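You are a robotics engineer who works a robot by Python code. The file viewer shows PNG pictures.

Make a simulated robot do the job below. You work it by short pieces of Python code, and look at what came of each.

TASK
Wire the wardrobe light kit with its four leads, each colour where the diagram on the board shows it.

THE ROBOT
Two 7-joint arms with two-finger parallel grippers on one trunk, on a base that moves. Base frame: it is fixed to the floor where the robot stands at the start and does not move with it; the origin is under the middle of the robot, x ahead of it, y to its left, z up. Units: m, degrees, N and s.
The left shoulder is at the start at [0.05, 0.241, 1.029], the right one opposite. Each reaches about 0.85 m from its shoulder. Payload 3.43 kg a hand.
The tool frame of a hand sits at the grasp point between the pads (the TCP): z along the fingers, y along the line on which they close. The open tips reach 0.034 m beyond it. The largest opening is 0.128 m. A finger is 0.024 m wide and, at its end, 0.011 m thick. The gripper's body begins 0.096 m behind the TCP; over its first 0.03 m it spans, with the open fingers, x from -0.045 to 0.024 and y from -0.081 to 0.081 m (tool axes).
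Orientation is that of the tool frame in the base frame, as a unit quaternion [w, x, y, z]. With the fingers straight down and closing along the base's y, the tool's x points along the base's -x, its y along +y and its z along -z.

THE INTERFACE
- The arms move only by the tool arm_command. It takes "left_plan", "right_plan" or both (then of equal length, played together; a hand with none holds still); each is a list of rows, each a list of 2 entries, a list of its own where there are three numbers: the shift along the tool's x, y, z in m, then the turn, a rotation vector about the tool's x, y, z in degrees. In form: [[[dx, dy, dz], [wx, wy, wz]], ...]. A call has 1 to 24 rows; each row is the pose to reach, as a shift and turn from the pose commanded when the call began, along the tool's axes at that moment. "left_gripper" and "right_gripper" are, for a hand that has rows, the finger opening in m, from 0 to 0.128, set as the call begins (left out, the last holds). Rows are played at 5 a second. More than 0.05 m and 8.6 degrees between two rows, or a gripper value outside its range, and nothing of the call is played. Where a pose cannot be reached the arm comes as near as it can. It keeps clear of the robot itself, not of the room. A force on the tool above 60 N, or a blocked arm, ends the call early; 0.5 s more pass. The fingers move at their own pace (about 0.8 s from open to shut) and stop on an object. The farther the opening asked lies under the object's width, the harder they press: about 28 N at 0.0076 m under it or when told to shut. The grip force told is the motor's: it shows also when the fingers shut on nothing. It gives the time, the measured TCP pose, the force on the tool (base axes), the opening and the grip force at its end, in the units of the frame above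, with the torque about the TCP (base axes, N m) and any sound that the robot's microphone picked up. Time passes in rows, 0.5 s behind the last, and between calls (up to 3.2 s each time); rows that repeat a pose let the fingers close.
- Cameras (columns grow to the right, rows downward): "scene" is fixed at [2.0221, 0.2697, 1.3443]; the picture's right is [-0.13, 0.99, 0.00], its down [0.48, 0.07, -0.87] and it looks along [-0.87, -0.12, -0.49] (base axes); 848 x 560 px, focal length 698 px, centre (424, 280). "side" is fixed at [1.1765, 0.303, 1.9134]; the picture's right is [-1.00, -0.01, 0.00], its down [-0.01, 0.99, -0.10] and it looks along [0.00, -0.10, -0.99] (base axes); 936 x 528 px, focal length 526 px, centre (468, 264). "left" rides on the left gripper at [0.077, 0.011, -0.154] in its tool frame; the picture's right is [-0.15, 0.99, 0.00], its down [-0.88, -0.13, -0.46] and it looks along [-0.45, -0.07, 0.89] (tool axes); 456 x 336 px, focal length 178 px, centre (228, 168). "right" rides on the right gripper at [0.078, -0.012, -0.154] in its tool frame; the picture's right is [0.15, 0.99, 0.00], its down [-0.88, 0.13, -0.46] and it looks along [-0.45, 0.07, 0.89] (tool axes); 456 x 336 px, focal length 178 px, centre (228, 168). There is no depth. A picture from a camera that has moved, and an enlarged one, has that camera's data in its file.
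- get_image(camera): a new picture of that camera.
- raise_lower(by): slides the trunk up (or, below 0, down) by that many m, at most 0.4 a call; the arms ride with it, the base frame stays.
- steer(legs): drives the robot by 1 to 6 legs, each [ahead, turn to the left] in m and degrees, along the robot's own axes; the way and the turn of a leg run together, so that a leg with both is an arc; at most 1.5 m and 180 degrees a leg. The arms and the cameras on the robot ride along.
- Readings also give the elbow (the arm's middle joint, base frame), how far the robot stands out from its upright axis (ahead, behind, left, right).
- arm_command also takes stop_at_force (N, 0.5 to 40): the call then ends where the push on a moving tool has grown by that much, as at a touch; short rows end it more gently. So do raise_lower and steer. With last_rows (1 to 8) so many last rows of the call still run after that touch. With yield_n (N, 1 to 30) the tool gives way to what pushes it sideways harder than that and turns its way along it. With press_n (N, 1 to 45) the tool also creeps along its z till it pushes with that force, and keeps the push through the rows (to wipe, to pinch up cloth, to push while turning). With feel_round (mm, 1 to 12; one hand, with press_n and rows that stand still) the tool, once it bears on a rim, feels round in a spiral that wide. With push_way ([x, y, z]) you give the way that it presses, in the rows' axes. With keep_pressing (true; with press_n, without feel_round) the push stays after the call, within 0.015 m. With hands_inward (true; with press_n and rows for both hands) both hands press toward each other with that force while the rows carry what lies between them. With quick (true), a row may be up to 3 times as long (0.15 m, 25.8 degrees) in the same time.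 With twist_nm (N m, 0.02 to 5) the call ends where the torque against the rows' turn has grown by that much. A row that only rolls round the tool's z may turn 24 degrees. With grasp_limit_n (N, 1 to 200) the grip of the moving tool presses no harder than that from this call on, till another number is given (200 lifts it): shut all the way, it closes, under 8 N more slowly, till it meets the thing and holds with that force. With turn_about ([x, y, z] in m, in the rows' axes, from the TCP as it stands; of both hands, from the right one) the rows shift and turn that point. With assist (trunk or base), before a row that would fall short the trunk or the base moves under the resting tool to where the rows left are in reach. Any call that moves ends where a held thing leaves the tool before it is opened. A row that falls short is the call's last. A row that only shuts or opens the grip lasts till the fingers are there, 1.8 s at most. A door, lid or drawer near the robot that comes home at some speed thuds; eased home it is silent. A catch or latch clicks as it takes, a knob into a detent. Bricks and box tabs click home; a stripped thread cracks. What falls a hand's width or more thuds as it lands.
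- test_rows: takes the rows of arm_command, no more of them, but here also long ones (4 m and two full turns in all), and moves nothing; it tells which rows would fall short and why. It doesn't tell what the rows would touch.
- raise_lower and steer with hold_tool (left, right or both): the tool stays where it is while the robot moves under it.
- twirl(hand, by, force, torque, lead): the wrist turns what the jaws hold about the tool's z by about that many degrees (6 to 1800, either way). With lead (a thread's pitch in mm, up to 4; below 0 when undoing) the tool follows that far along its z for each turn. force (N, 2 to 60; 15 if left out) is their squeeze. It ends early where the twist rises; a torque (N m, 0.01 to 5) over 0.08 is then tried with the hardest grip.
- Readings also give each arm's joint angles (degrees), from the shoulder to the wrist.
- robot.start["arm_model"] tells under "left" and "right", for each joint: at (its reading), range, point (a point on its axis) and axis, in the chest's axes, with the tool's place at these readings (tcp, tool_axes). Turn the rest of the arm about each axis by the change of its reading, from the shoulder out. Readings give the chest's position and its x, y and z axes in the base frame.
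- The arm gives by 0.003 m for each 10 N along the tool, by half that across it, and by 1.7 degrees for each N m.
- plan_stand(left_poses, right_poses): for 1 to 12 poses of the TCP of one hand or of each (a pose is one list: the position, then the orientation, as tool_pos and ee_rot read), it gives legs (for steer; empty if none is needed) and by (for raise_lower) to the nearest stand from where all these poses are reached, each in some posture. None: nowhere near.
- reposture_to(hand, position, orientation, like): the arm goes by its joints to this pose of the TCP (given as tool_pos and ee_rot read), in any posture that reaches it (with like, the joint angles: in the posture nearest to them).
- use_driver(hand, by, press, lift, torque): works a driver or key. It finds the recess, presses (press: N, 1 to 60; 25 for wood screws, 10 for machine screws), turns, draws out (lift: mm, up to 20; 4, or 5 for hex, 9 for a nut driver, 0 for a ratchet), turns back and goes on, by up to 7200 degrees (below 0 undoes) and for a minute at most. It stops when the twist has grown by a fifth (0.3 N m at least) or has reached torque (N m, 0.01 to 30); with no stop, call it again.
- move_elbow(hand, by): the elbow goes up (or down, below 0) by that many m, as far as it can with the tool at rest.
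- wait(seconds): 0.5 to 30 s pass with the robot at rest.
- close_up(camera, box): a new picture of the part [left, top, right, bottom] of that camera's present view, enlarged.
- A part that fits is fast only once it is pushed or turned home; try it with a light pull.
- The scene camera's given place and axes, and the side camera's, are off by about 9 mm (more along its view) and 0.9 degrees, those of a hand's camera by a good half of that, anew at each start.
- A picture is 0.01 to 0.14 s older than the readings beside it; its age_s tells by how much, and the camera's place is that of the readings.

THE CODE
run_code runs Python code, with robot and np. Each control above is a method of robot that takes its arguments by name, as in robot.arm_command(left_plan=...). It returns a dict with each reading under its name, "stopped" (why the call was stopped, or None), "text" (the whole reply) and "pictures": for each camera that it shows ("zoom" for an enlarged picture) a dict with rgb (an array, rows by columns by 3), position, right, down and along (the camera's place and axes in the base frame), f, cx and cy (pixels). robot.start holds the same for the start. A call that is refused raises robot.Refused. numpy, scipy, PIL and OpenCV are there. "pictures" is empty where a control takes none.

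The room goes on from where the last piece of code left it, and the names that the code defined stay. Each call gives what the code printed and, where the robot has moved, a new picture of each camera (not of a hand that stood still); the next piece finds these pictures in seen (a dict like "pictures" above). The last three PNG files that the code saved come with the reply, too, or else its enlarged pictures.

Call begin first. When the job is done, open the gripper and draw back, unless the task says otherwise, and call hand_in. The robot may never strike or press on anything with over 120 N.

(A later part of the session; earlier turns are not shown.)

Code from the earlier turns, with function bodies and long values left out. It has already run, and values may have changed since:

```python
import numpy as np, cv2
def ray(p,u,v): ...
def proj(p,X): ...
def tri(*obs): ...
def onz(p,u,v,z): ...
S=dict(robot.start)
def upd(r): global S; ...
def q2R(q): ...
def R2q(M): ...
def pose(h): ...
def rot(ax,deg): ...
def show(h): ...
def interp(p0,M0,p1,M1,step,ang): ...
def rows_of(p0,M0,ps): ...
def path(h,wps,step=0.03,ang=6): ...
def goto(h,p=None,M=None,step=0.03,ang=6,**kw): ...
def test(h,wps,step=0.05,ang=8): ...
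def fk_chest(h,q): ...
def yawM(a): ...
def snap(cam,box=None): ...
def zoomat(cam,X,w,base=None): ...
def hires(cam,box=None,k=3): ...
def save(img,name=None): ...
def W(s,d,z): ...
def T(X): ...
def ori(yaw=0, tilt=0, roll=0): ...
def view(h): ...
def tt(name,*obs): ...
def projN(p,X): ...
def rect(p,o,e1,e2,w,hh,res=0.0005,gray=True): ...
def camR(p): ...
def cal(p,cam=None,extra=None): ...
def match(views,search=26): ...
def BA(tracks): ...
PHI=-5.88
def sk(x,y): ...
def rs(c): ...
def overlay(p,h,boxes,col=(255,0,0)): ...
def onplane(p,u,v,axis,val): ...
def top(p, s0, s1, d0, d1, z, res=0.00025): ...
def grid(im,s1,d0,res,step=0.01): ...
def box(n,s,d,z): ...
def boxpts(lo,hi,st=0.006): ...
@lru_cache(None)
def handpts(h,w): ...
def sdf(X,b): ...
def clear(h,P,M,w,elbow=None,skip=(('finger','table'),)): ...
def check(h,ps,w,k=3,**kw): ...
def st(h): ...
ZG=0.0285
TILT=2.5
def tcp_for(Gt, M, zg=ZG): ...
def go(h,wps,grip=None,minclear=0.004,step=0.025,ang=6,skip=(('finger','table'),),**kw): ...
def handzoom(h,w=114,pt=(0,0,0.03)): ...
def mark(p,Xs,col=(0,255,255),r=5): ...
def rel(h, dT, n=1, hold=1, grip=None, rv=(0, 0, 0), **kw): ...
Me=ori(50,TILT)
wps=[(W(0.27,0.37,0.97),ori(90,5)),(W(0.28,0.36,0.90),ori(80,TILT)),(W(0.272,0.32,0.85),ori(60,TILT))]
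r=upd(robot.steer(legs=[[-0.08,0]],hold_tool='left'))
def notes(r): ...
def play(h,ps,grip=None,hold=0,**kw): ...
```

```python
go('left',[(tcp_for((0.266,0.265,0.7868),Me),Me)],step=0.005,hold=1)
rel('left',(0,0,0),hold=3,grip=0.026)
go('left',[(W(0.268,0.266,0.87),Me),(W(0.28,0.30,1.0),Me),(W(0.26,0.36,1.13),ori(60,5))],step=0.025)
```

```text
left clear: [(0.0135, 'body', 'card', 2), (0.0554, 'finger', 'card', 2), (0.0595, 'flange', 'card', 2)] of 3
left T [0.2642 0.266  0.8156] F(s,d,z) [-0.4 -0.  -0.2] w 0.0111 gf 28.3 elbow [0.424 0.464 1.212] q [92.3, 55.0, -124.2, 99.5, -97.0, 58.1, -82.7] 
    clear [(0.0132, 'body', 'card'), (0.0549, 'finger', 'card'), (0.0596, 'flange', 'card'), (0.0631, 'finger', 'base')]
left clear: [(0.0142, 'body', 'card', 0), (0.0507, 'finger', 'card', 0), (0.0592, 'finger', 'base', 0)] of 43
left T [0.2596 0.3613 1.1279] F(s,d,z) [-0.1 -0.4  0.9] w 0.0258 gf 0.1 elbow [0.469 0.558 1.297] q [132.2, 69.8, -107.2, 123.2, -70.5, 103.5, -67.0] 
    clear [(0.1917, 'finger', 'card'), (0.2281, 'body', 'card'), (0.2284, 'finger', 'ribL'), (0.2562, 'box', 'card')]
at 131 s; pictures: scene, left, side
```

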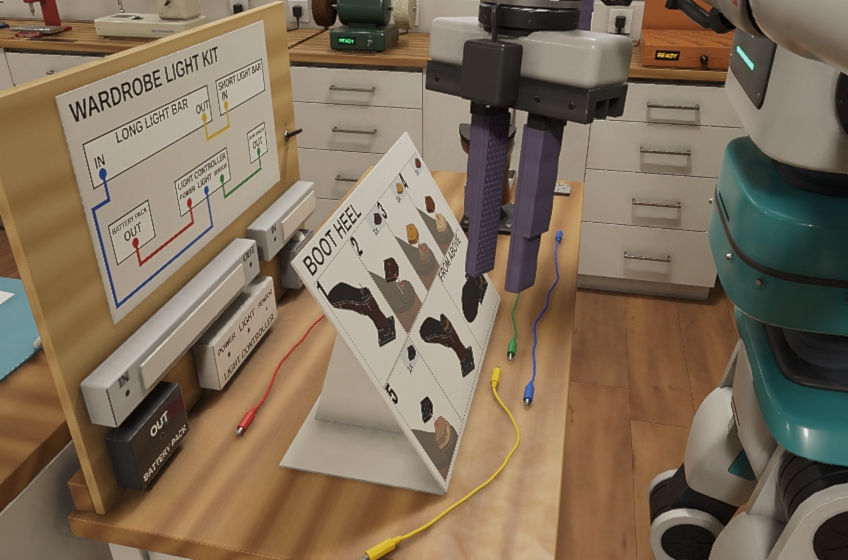

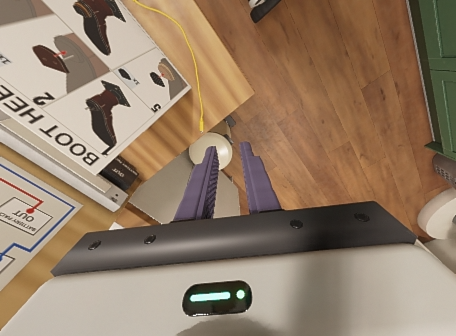

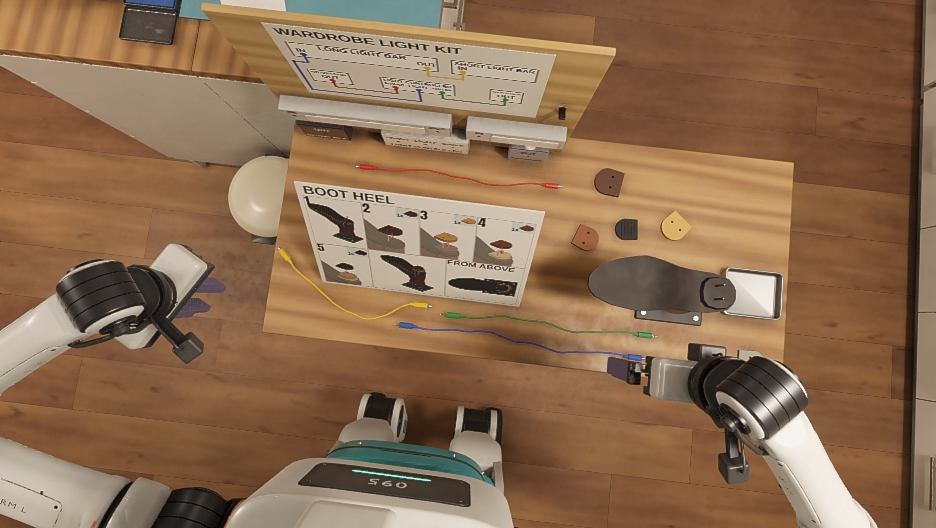

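```python
go('left',[(W(0.22,0.36,1.15),ori(80,8))])
go('right',[(W(-0.33,0.36,1.15),ori(-80,8))])
def base(): 
    c=T(S['chest position']);a=S['chest axes'][0];hd=np.degrees(np.arctan2(a[1],a[0]))-(PHI-90)
    print('chest',c,'heading rel',round(hd,2),'trunk',S['trunk travel left (down, up)'],S['stopped']);return c,hd
r=upd(robot.steer(legs=[[-0.12,0],[0,25],[0.155,0],[0,-24.5]]));c,hd=base()
r=upd(robot.steer(legs=[[c[1]-0.585,0]]));print(notes(r));base()
```

```text
left clear: [(0.1904, 'finger', 'card', 4), (0.2185, 'finger', 'ribL', 6), (0.2294, 'body', 'card', 0)] of 7
left T [0.2193 0.361  1.1512] F(s,d,z) [0.8 0.3 0.6] w 0.0258 gf 0.2 elbow [0.439 0.524 1.333] q [133.4, 59.3, -105.8, 121.0, -65.4, 103.7, -40.0] 
    clear [(0.192, 'finger', 'card'), (0.2195, 'finger', 'ribL'), (0.2394, 'body', 'card'), (0.2684, 'box', 'card')]
right clear: [(0.1092, 'finger', 'boot', 16), (0.1271, 'finger', 'pins', 0), (0.1624, 'finger', 'card', 26)] of 27
right T [-0.3306  0.3584  1.1499] F(s,d,z) [ 0.  -0.4 -0.4] w 0.128 gf 0.1 elbow [-0.551  0.517  1.33 ] q [127.7, 57.4, -100.4, 120.2, -66.8, 105.1, -38.2] 
    clear [(0.1102, 'finger', 'boot'), (0.1615, 'finger', 'card'), (0.2055, 'finger', 'pins'), (0.2202, 'finger', 'ribR')]
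chest [0.0082 0.6884 1.2196] heading rel -0.29 trunk [-0.391, 0.01] None
[]
chest [0.007  0.5839 1.2197] heading rel -0.18 trunk [-0.391, 0.01] None
at 141 s; pictures: scene, right, left, side
```

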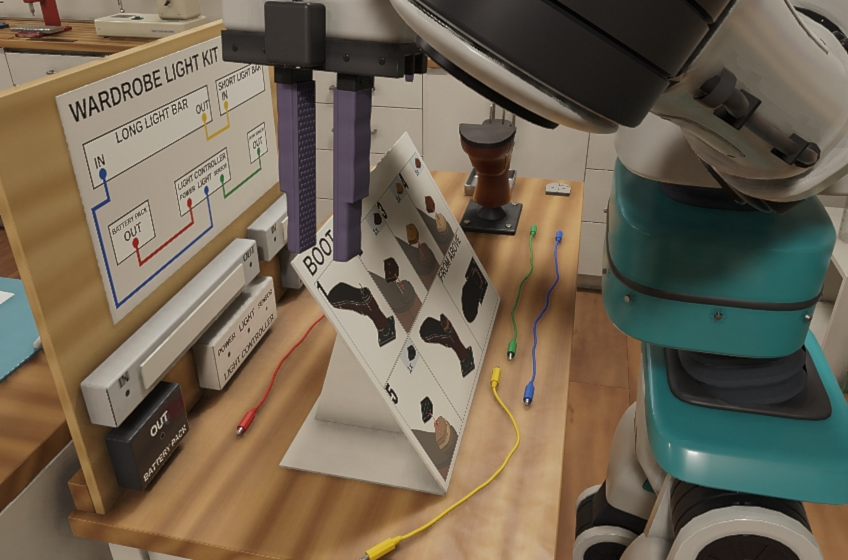

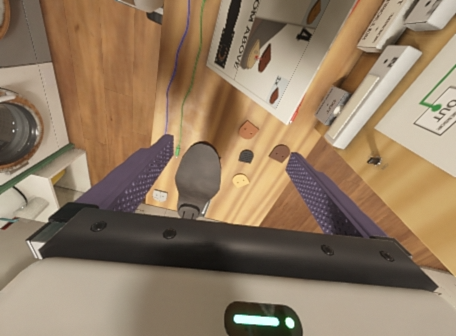

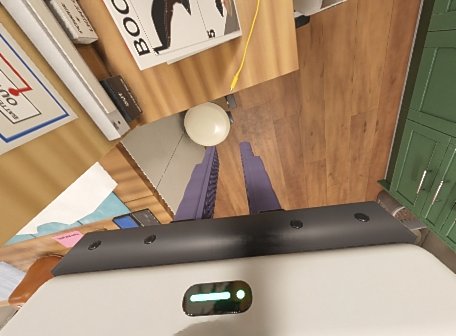

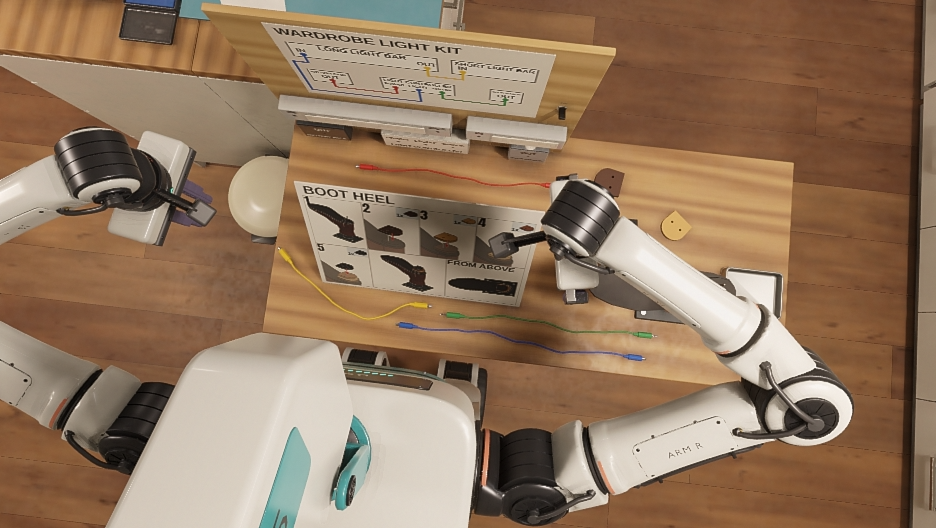

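```python
ML=ori(90,TILT);MR=ori(-90,TILT)
wl=[(W(0.118,0.09,1.11),ML),(W(0.118,0.066,1.03),ML),(W(0.118,0.066,0.882),ML),(W(0.118,0.083,0.858),ML),(W(0.118,0.083,0.835),ML)]
wr=[(W(-0.272,0.10,1.11),MR),(W(-0.272,0.095,0.87),MR),(W(-0.270,0.083,0.835),MR)]
check('left',path('left',wl,0.005,3),0.03,5);test('left',wl)
check('right',path('right',wr,0.005,3),0.03,5);test('right',wr)
print(clear('left',W(0.118,0.083,0.8185),ML,0.088)[:6]);print(clear('right',W(-0.270,0.083,0.815),MR,0.096)[:6])
go('left',wl[:1],grip=0.03);go('right',wr[:1],grip=0.03)
def sockview(h,k=4):
    v=cal(hires(h,None,k),h);return v
a=cal(zoomat('left',W(0.125,0.05,0.786),114),'left');b=cal(zoomat('right',W(-0.277,0.045,0.786),114),'right')
save(np.hstack([grid(top(a,0.075,0.175,0.02,0.08,0.7855,0.0002),0.175,0.02,0.0002,0.005)[:299,:499],grid(top(b,-0.325,-0.225,0.02,0.08,0.7855,0.0002),-0.225,0.02,0.0002,0.005)[:299,:499]]))
```

```text
left clear: [(0.006, 'body', 'diffL', 103), (0.01, 'body', 'longbar', 101), (0.0104, 'body', 'card', 98), (0.0146, 'body', 'ribL', 103), (0.0183, 'finger', 'base', 103)] of 104
every row is in reach
right clear: [(0.0033, 'body', 'card', 77), (0.006, 'body', 'diffS', 84), (0.01, 'body', 'shortbar', 84), (0.0151, 'body', 'toggle', 81), (0.0241, 'flange', 'card', 74)] of 85
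every row is in reach
[(0.0, 'finger', 'base'), (0.0039, 'finger', 'ribL'), (0.006, 'body', 'diffL'), (0.01, 'body', 'longbar'), (0.01, 'body', 'ribL'), (0.016, 'finger', 'diffL')]
[(0.006, 'body', 'diffS'), (0.01, 'body', 'shortbar'), (0.012, 'finger', 'diffS'), (0.016, 'finger', 'door'), (0.016, 'finger', 'shortbar'), (0.0223, 'finger', 'base')]
left clear: [(0.0381, 'finger', 'card', 21), (0.046, 'body', 'board', 28), (0.084, 'box', 'board', 28)] of 29
left T [0.1179 0.0893 1.1097] F(s,d,z) [-0.3  0.5  1.3] w 0.0297 gf 0.0 elbow [0.351 0.27  1.344] q [116.3, 23.0, -105.4, 83.7, -66.9, 90.5, -33.1] 
    clear [(0.0452, 'body', 'board'), (0.0488, 'finger', 'card'), (0.0831, 'box', 'board'), (0.0843, 'finger', 'board')]
right clear: [(0.0431, 'finger', 'card', 14), (0.056, 'body', 'board', 17), (0.0821, 'finger', 'toggle', 17)] of 18
right T [-0.2731  0.1007  1.1119] F(s,d,z) [-0.1 -0.1  0.6] w 0.0296 gf 0.1 elbow [-0.45   0.332  1.313] q [116.1, 47.2, -104.1, 91.1, -74.1, 97.0, -47.8] 
    clear [(0.0492, 'finger', 'card'), (0.0561, 'body', 'board'), (0.0837, 'finger', 'toggle'), (0.0943, 'box', 'board')]
saved v019_.png (299, 998, 3)
at 146 s; pictures: scene, right, left, side, v019_.png
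```

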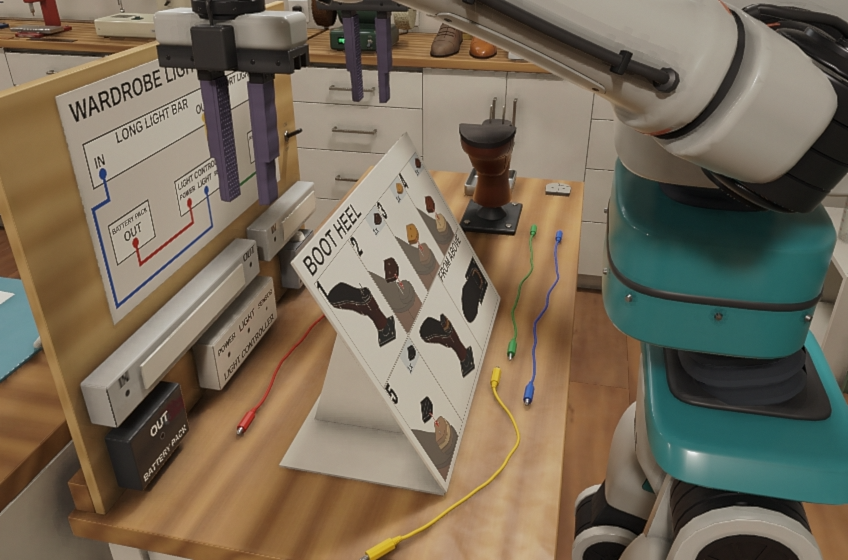

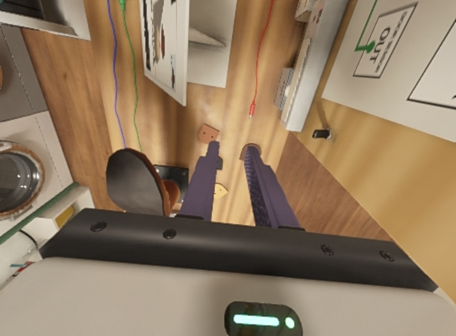

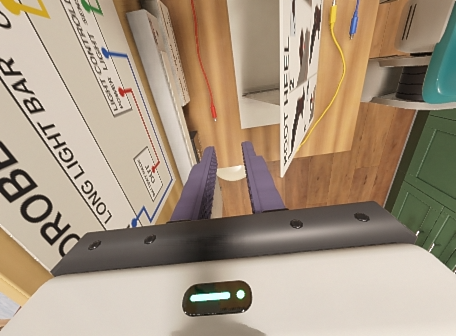

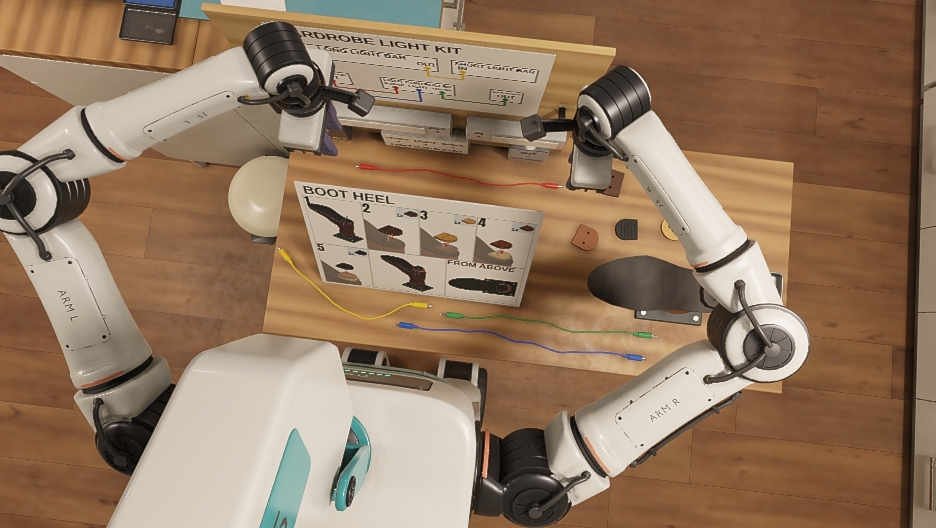

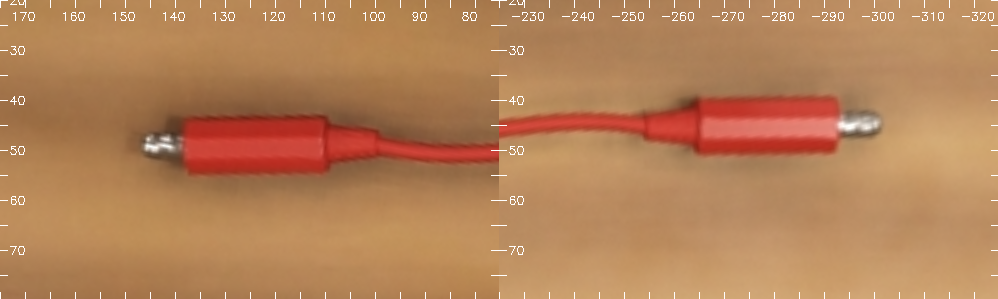

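```python
wl=[(W(0.123,0.066,1.03),ML),(W(0.123,0.066,0.93),ML)]
go('left',wl,step=0.015)
wl=[(W(0.123,0.066,0.884),ML),(W(0.123,0.084,0.858),ML)]
go('left',wl,step=0.005,stop_at_force=6,hold=1)
```

```text
left clear: [(0.0142, 'body', 'card', 22), (0.022, 'body', 'board', 10), (0.028, 'finger', 'diffL', 22)] of 24
left T [0.1221 0.0676 0.9298] F(s,d,z) [ 0.5 -0.3 -0.2] w 0.0297 gf 0.0 elbow [0.338 0.241 1.264] q [100.1, 20.5, -115.5, 81.4, -78.0, 72.2, -32.8] 
    clear [(0.0125, 'body', 'card'), (0.0235, 'body', 'board'), (0.0296, 'finger', 'diffL'), (0.0336, 'finger', 'longbar')]
left clear: [(0.0095, 'body', 'card', 9), (0.0162, 'body', 'longbar', 9), (0.0199, 'body', 'ribL', 9)] of 10
left T [0.1252 0.0831 0.8576] F(s,d,z) [0.4 0.4 0.1] w 0.0297 gf 0.0 elbow [0.333 0.235 1.225] q [93.3, 19.7, -118.8, 81.8, -83.8, 65.7, -29.5] 
    clear [(0.0106, 'body', 'card'), (0.0148, 'body', 'longbar'), (0.0209, 'body', 'ribL'), (0.0218, 'body', 'diffL')]
at 152 s; pictures: scene, left, side
```

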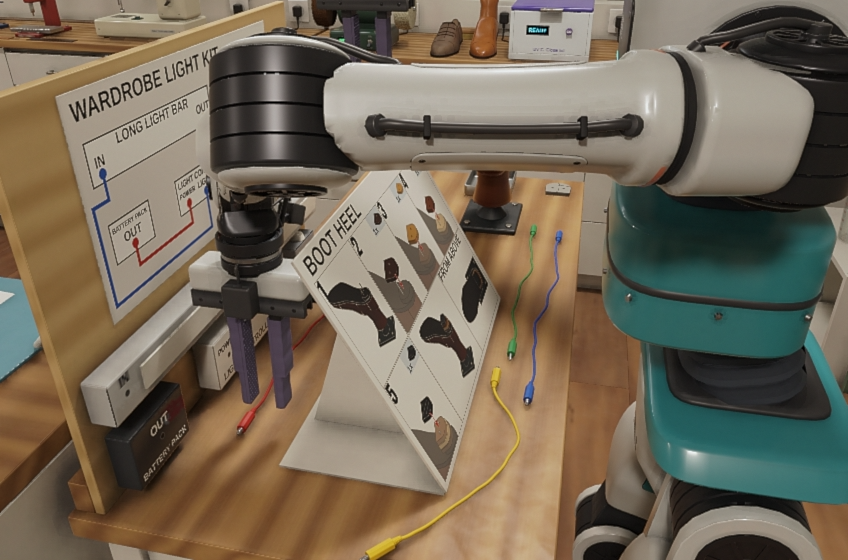

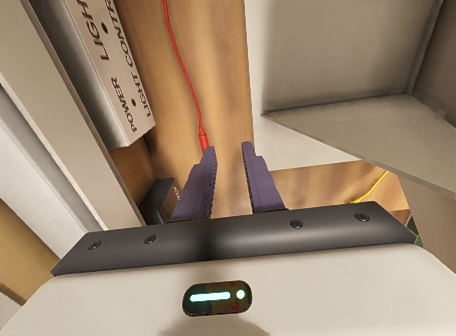

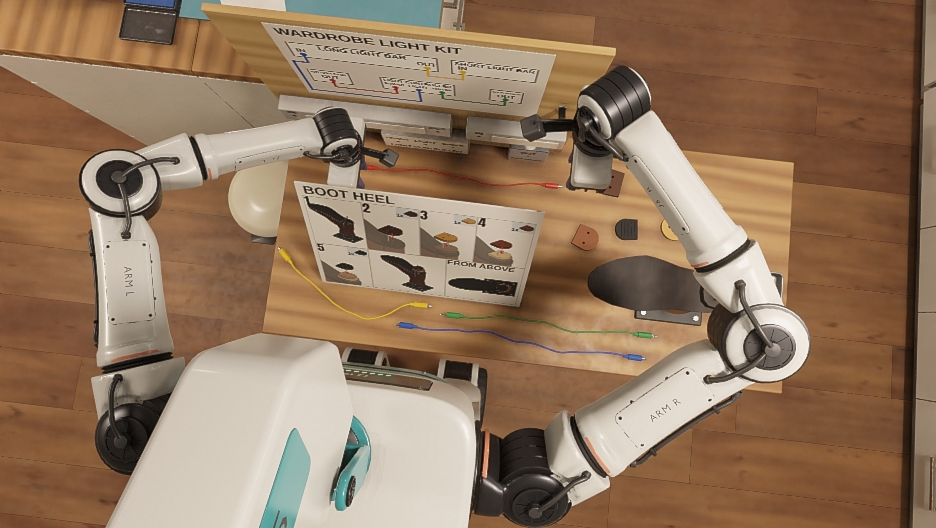

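```python
print(clear('left',W(0.123,0.084,0.819),ML,0.09,np.array(S['left_elbow'])+[0,0,-0.025])[:8])
rel('left',(0,0,0),hold=3,grip=0.09)
go('left',[(W(0.123,0.084,0.8195),ML)],step=0.004,stop_at_force=4,hold=1,minclear=0.0)
z=handzoom('left',200);save(cv2.resize(z['rgb'],None,fx=2,fy=2))
```

```text
[(0.0005, 'finger', 'base'), (0.007, 'body', 'diffL'), (0.0085, 'finger', 'ribL'), (0.0091, 'body', 'ribL'), (0.011, 'body', 'longbar'), (0.016, 'finger', 'diffL'), (0.0195, 'forearm', 'card'), (0.02, 'finger', 'longbar')]
left clear: [(0.001, 'finger', 'base', 4), (0.0065, 'body', 'diffL', 2), (0.0086, 'finger', 'ribL', 4)] of 5
left T [0.1228 0.0838 0.8207] F(s,d,z) [-0.6  0.4  0. ] w 0.0897 gf 0.0 elbow [0.328 0.232 1.204] q [88.8, 18.2, -119.8, 78.7, -86.1, 62.3, -29.6] 
    clear [(0.0022, 'finger', 'base'), (0.0067, 'body', 'diffL'), (0.0084, 'finger', 'ribL'), (0.0099, 'body', 'ribL')]
saved v020_.png (672, 912, 3)
at 157 s; pictures: scene, left, side, v020_.png
```

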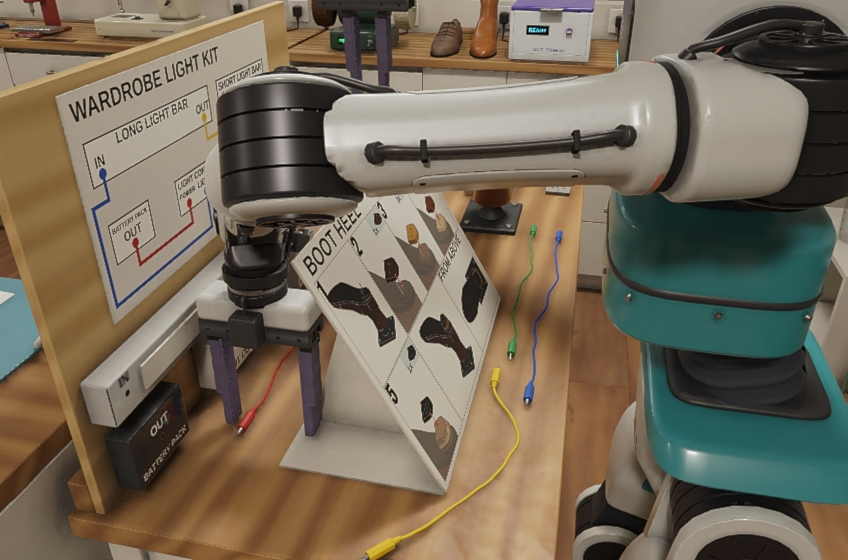

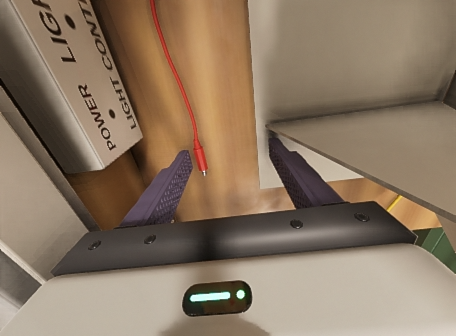

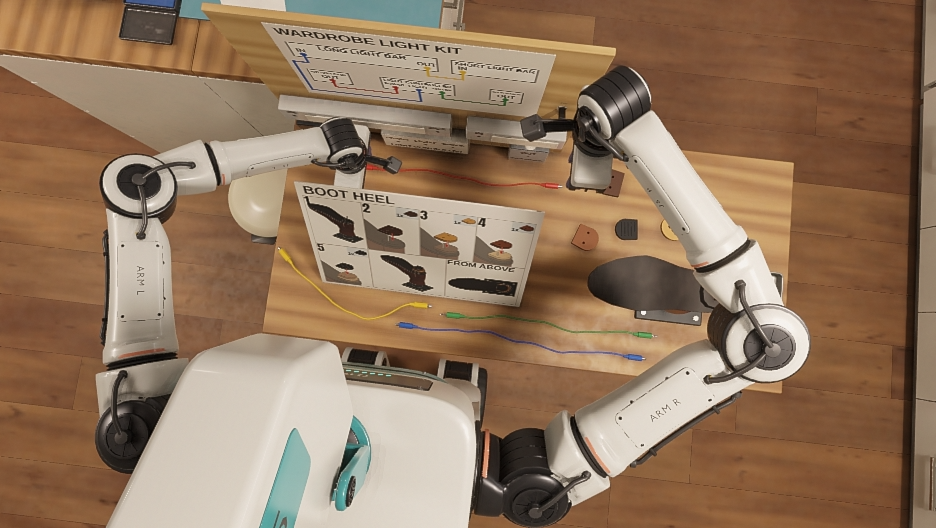

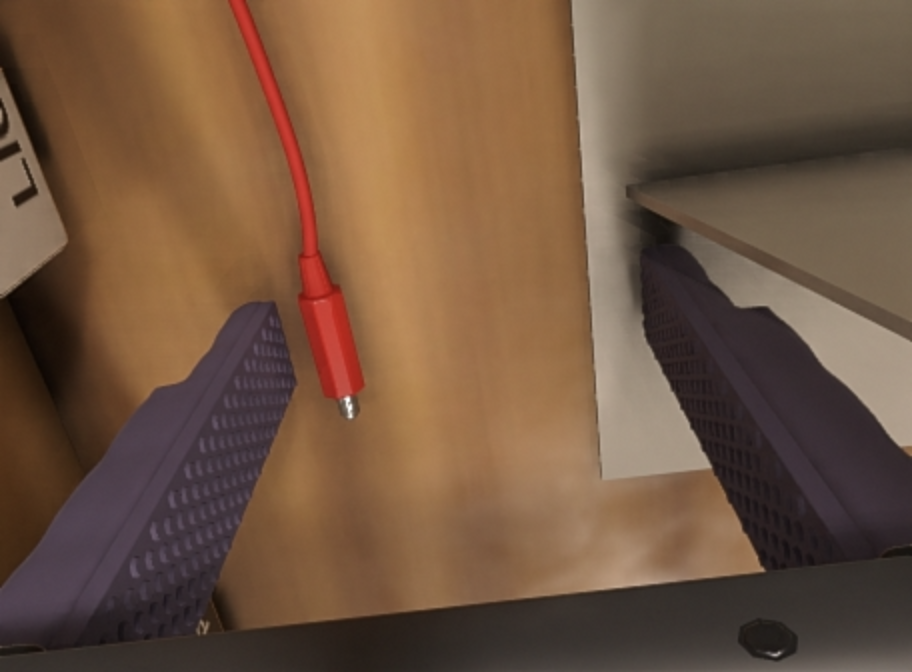

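```python
r=rel('left',(0,0,-0.002),n=2,stop_at_force=3);print(notes(r));st('left')
ims=[]
for g in (0.078,0.068,0.058,0.048,0.040):
    rel('left',(0,0,0),hold=1,grip=g)
    if g in(0.068,0.040): ims.append(handzoom('left',200)['rgb'])
st('left');save(np.hstack(ims))
```

```text
[]
left T [0.1215 0.0836 0.8182] F(s,d,z) [ 0.5 -0.4  0.2] w 0.0897 gf 0.1 elbow [0.326 0.232 1.198] q [88.5, 18.0, -119.8, 78.3, -86.1, 62.2, -29.7] 
    clear [(-0.0003, 'finger', 'base'), (0.0065, 'body', 'diffL'), (0.007, 'finger', 'ribL'), (0.0094, 'body', 'ribL')]
left T [0.1216 0.0836 0.8182] F(s,d,z) [-0.1  0.3  0.2] w 0.0394 gf 0.0 elbow [0.326 0.232 1.198] q [88.5, 18.0, -119.8, 78.3, -86.2, 62.2, -29.7] 
    clear [(0.0029, 'finger', 'base'), (0.0065, 'body', 'diffL'), (0.0094, 'body', 'ribL'), (0.0105, 'body', 'longbar')]
saved v021_.png (336, 912, 3)
at 162 s; pictures: scene, left, side, v021_.png
```

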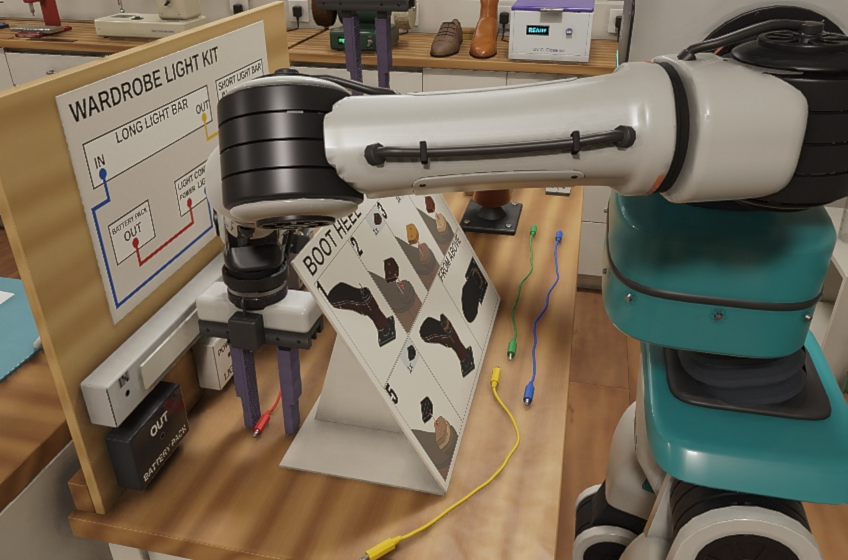

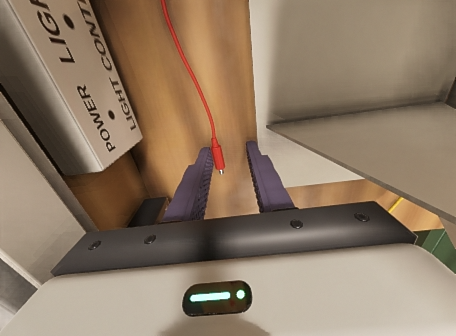

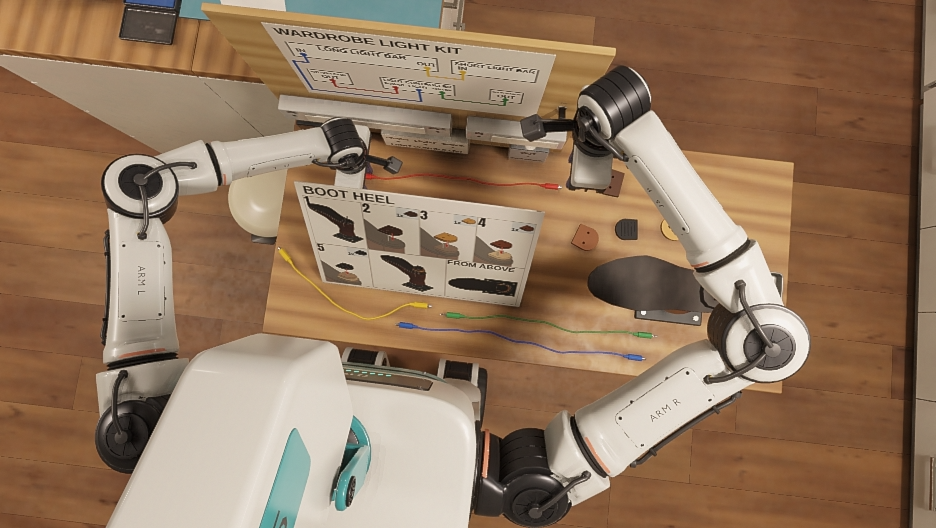

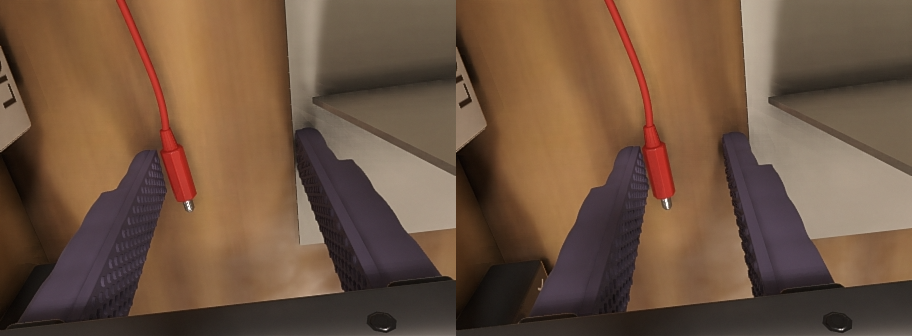

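```python
rel('left',(0,0,0),hold=1,grip=0.031)
r=rel('left',(0,0,-0.0028),n=3,stop_at_force=3);print(notes(r))
for g in (0.023,0.017): rel('left',(0,0,0),hold=1,grip=g)
st('left')
def inhand(h,zt=ZG,x0=-0.045,x1=0.035,yw=0.02,res=0.0001):
    # rectified in the tool plane z=zt; picture right = tool -x (toward the tip)
    z=handzoom(h,76,(-0.006,0,zt));P,M=z['tool']
    im=rect(z,P+M@np.array([x1,-yw,zt]),-M[:,0],M[:,1],x1-x0,2*yw,res,gray=False).copy()
    for x in np.arange(x0,x1,0.001):
        u=int(round((x1-x)/res));L=12 if round(x*1000)%5==0 else 5
        cv2.line(im,(u,0),(u,L),(255,255,255),1)
        if round(x*1000)%5==0: cv2.putText(im,f'{x*1000:.0f}',(u-10,26),0,0.4,(255,255,255),1)
    v=int(yw/res)
    for x in np.arange(x0,x1,0.005): cv2.circle(im,(int(round((x1-x)/res)),v),1,(0,255,255),-1)
    return im[:399,:799]
save(inhand('left'))
```

```text
[]
left T [0.1209 0.0841 0.8152] F(s,d,z) [1.4 0.4 0.5] w 0.0166 gf 0.0 elbow [0.326 0.233 1.199] q [88.2, 17.9, -119.9, 78.1, -86.4, 61.9, -29.7] 
    clear [(0.007, 'body', 'diffL'), (0.0081, 'body', 'ribL'), (0.011, 'body', 'longbar'), (0.0134, 'finger', 'base')]
saved v022_.png (399, 799, 3)
at 167 s; pictures: scene, left, side, v022_.png
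```

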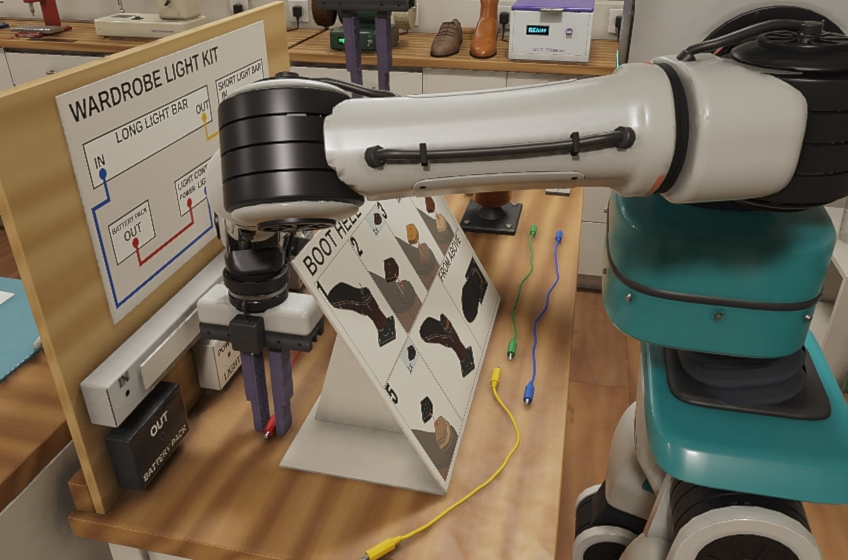

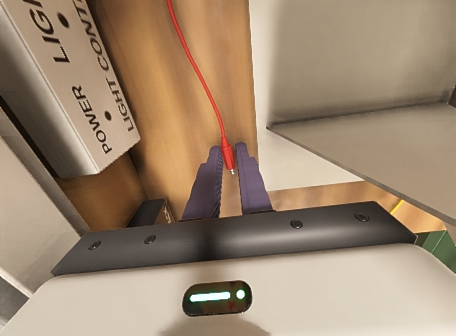

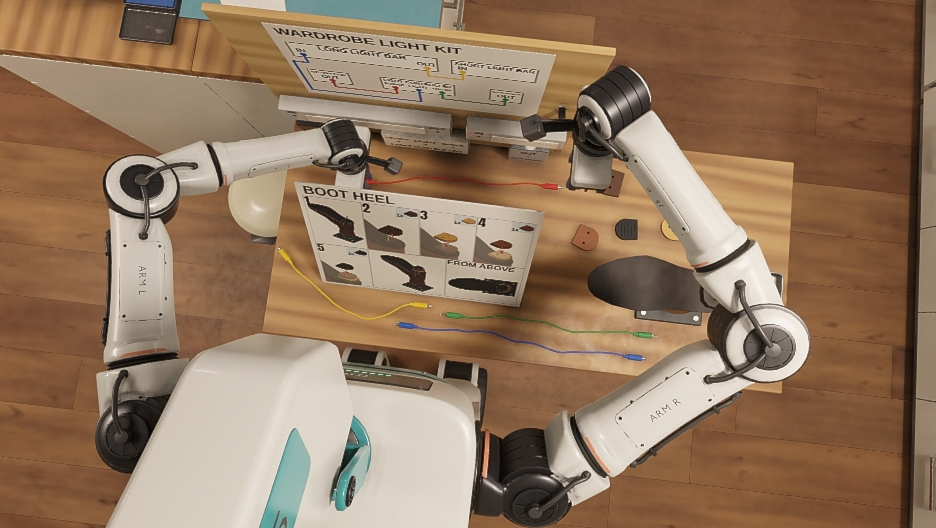

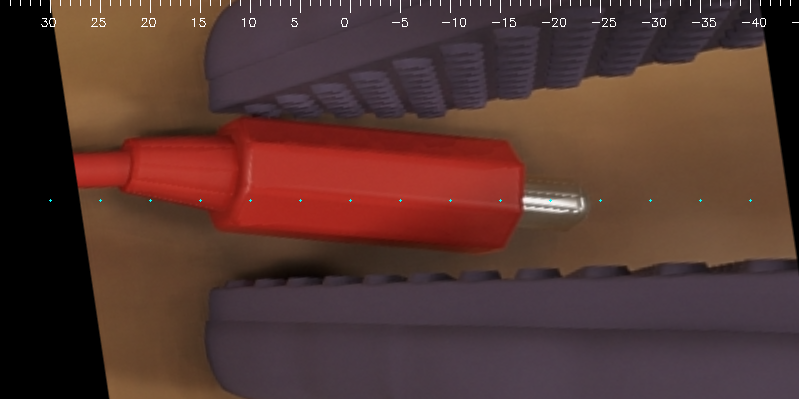

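```python
r=rel('left',(-0.0052,0,0),n=3,stop_at_force=4);print(notes(r))
rel('left',(0,0,0),hold=4,grip=0.0);st('left')
a=inhand('left')
wr=[(W(-0.285,0.095,1.05),MR),(W(-0.285,0.092,0.88),MR)]
go('right',wr,step=0.015)
go('right',[(W(-0.276,0.086,0.85),MR)],step=0.005,stop_at_force=5)
b=cal(zoomat('right',W(-0.277,0.045,0.786),90),'right')
save(a);save(grid(top(b,-0.325,-0.225,0.02,0.08,0.7855,0.0002),-0.225,0.02,0.0002,0.005))
```

```text
[]
left T [0.116  0.0832 0.8154] F(s,d,z) [-0.5 -0.6 -0.1] w 0.0107 gf 27.8 elbow [0.323 0.232 1.198] q [88.0, 17.1, -119.8, 77.6, -86.3, 62.1, -29.4] 
    clear [(0.0061, 'body', 'diffL'), (0.0091, 'body', 'ribL'), (0.0101, 'body', 'longbar'), (0.0173, 'finger', 'base')]
right clear: [(0.0165, 'body', 'card', 28), (0.019, 'body', 'toggle', 29), (0.0318, 'cam', 'card', 26)] of 30
right T [-0.2847  0.089   0.8788] F(s,d,z) [ 0.6 -0.1 -0.1] w 0.0296 gf 0.0 elbow [-0.452  0.31   1.223] q [92.9, 46.8, -113.7, 90.3, -90.1, 69.9, -46.5] 
    clear [(0.0165, 'body', 'card'), (0.0168, 'body', 'toggle'), (0.0343, 'cam', 'card'), (0.035, 'flange', 'card')]
right clear: [(0.0127, 'body', 'card', 1), (0.0133, 'body', 'toggle', 3), (0.0136, 'body', 'shortbar', 3)] of 4
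right T [-0.276   0.0874  0.8482] F(s,d,z) [-0.4  0.1  0.6] w 0.0296 gf 0.0 elbow [-0.437  0.295  1.21 ] q [89.2, 43.8, -114.0, 86.9, -91.1, 67.4, -46.2] 
    clear [(0.0141, 'body', 'shortbar'), (0.0146, 'body', 'toggle'), (0.0148, 'body', 'card'), (0.0154, 'body', 'diffS')]
saved v023_.png (399, 799, 3)
saved v024_.png (300, 500, 3)
at 175 s; pictures: scene, right, left, side, v023_.png, v024_.png
```

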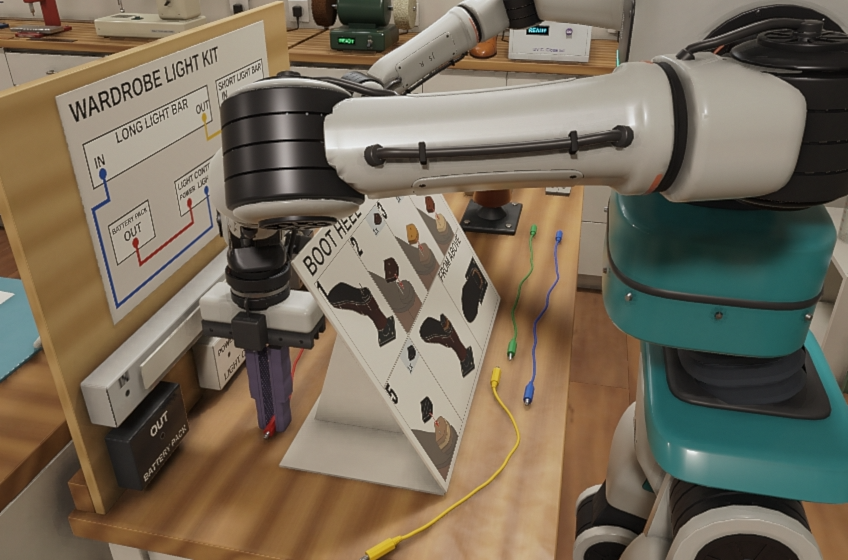

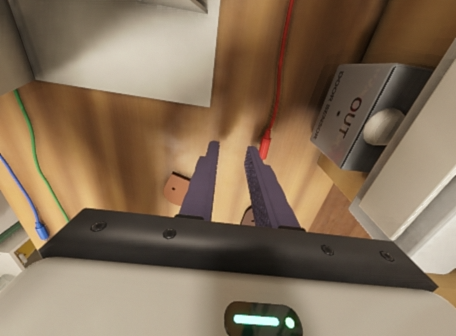

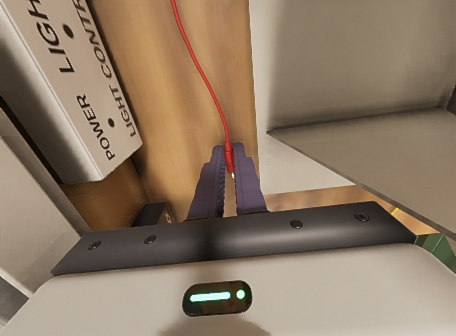

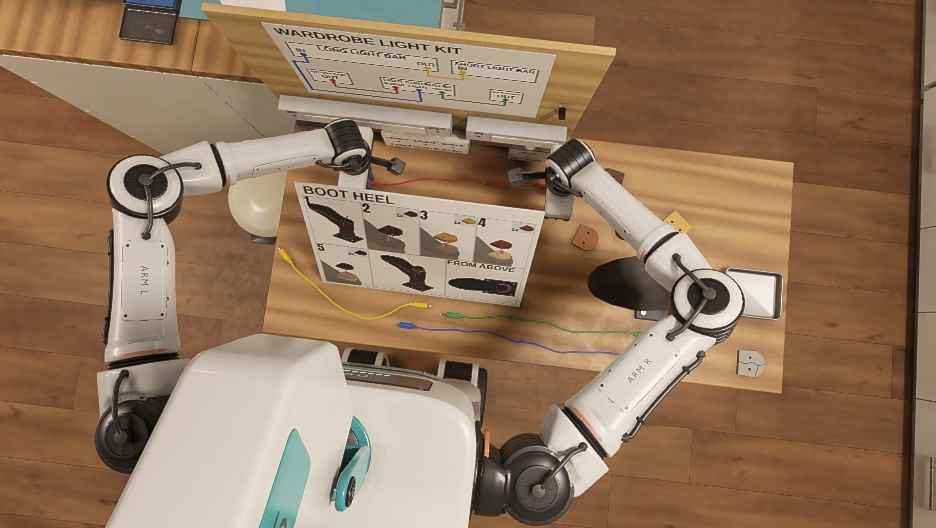

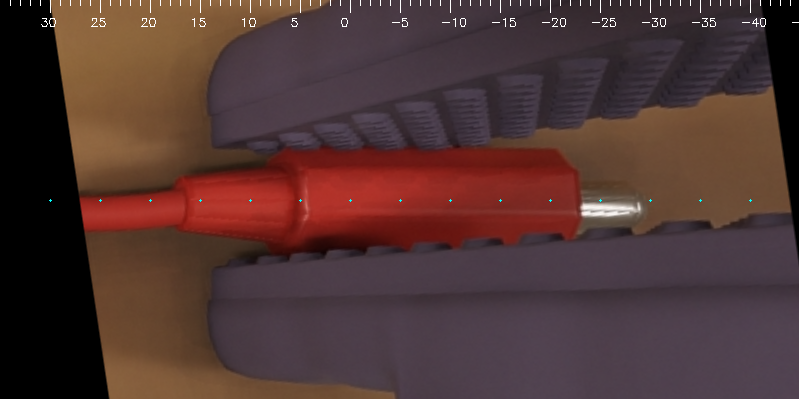

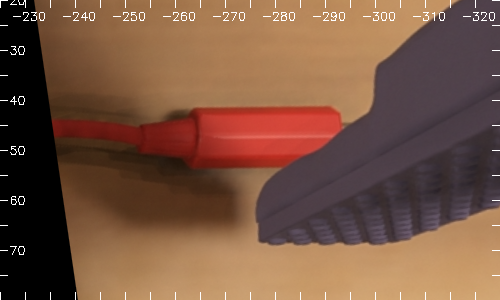

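```python
rel('right',(0,0,0),hold=3,grip=0.098)
go('right',[(W(-0.271,0.085,0.825),MR),(W(-0.271,0.085,0.8155),MR)],step=0.004,stop_at_force=4,hold=1,minclear=0.003)
for g in (0.088,0.078,0.068,0.058,0.048,0.038,0.028,0.019): rel('right',(0,0,0),hold=1,grip=g)
st('right');save(inhand('right'))
```

```text
right clear: [(0.008, 'body', 'diffS', 3), (0.012, 'body', 'shortbar', 3), (0.013, 'finger', 'diffS', 3)] of 6
right T [-0.2697  0.0836  0.8174] F(s,d,z) [-0.6  0.1 -0.2] w 0.0978 gf 0.2 elbow [-0.427  0.291  1.191] q [85.2, 41.3, -114.3, 83.3, -92.5, 64.2, -46.7] 
    clear [(0.0064, 'body', 'diffS'), (0.0104, 'body', 'shortbar'), (0.0114, 'finger', 'diffS'), (0.0154, 'finger', 'shortbar')]
right T [-0.2698  0.0839  0.8174] F(s,d,z) [ 0.2  0.1 -0.1] w 0.0186 gf 0.0 elbow [-0.427  0.294  1.19 ] q [85.3, 41.7, -114.3, 84.0, -93.1, 63.7, -46.2] 
    clear [(0.0077, 'body', 'diffS'), (0.0116, 'body', 'shortbar'), (0.0246, 'wrist', 'card'), (0.0258, 'finger', 'base')]
saved v025_.png (399, 799, 3)
at 187 s; pictures: scene, right, side, v025_.png
```

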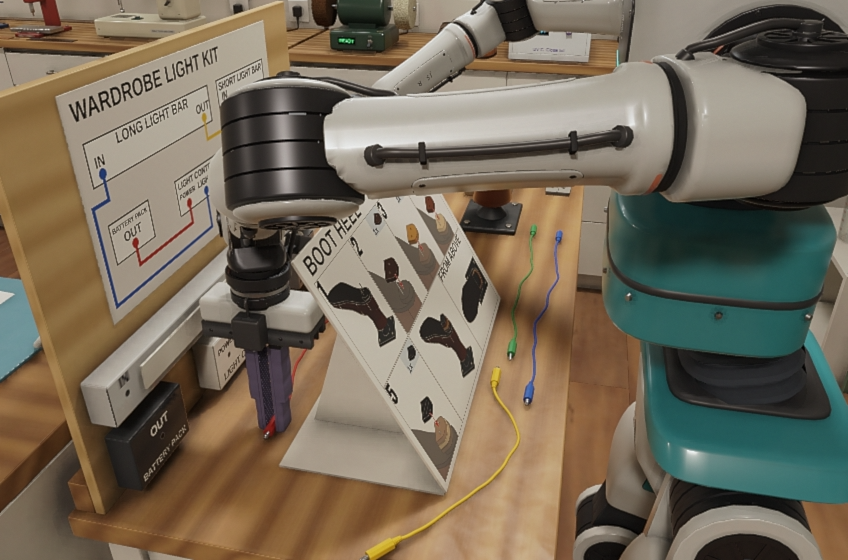

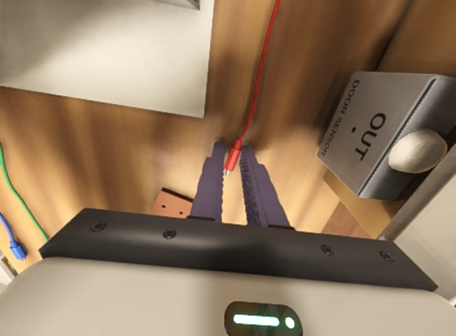

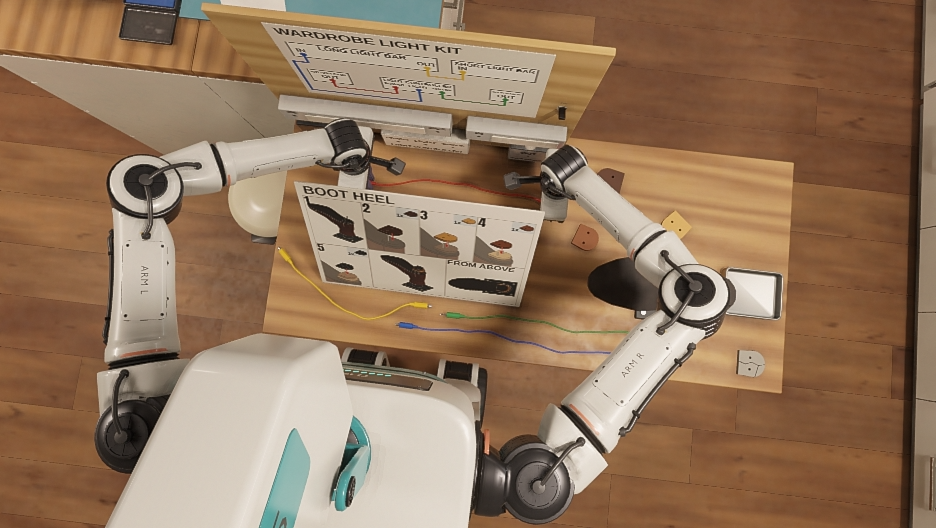

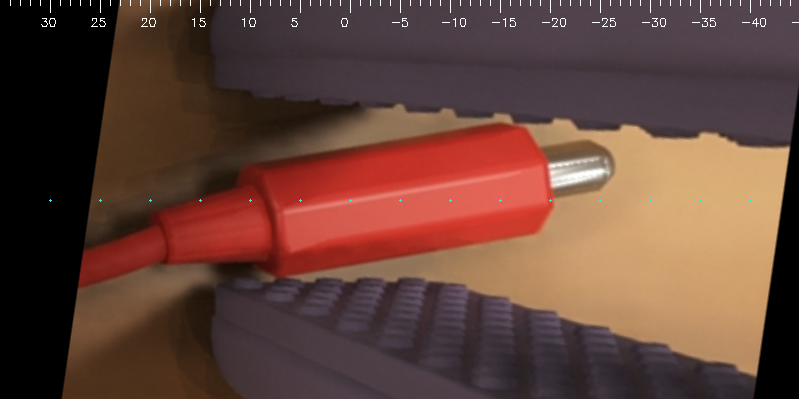

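```python
r=rel('right',(0.002,0,-0.0023),n=3,stop_at_force=3);print(notes(r))
rel('right',(0,0,0),hold=4,grip=0.0);st('right')
save(inhand('right'))
```

```text
[]
right T [-0.2697  0.0846  0.815 ] F(s,d,z) [-0.5 -0.3  0.7] w 0.0104 gf 28.5 elbow [-0.426  0.292  1.189] q [85.0, 41.3, -114.4, 83.9, -93.3, 63.6, -45.9] 
    clear [(0.0084, 'body', 'diffS'), (0.0123, 'body', 'shortbar'), (0.0236, 'wrist', 'card'), (0.0276, 'finger', 'base')]
saved v026_.png (399, 799, 3)
at 190 s; pictures: scene, right, side, v026_.png
```

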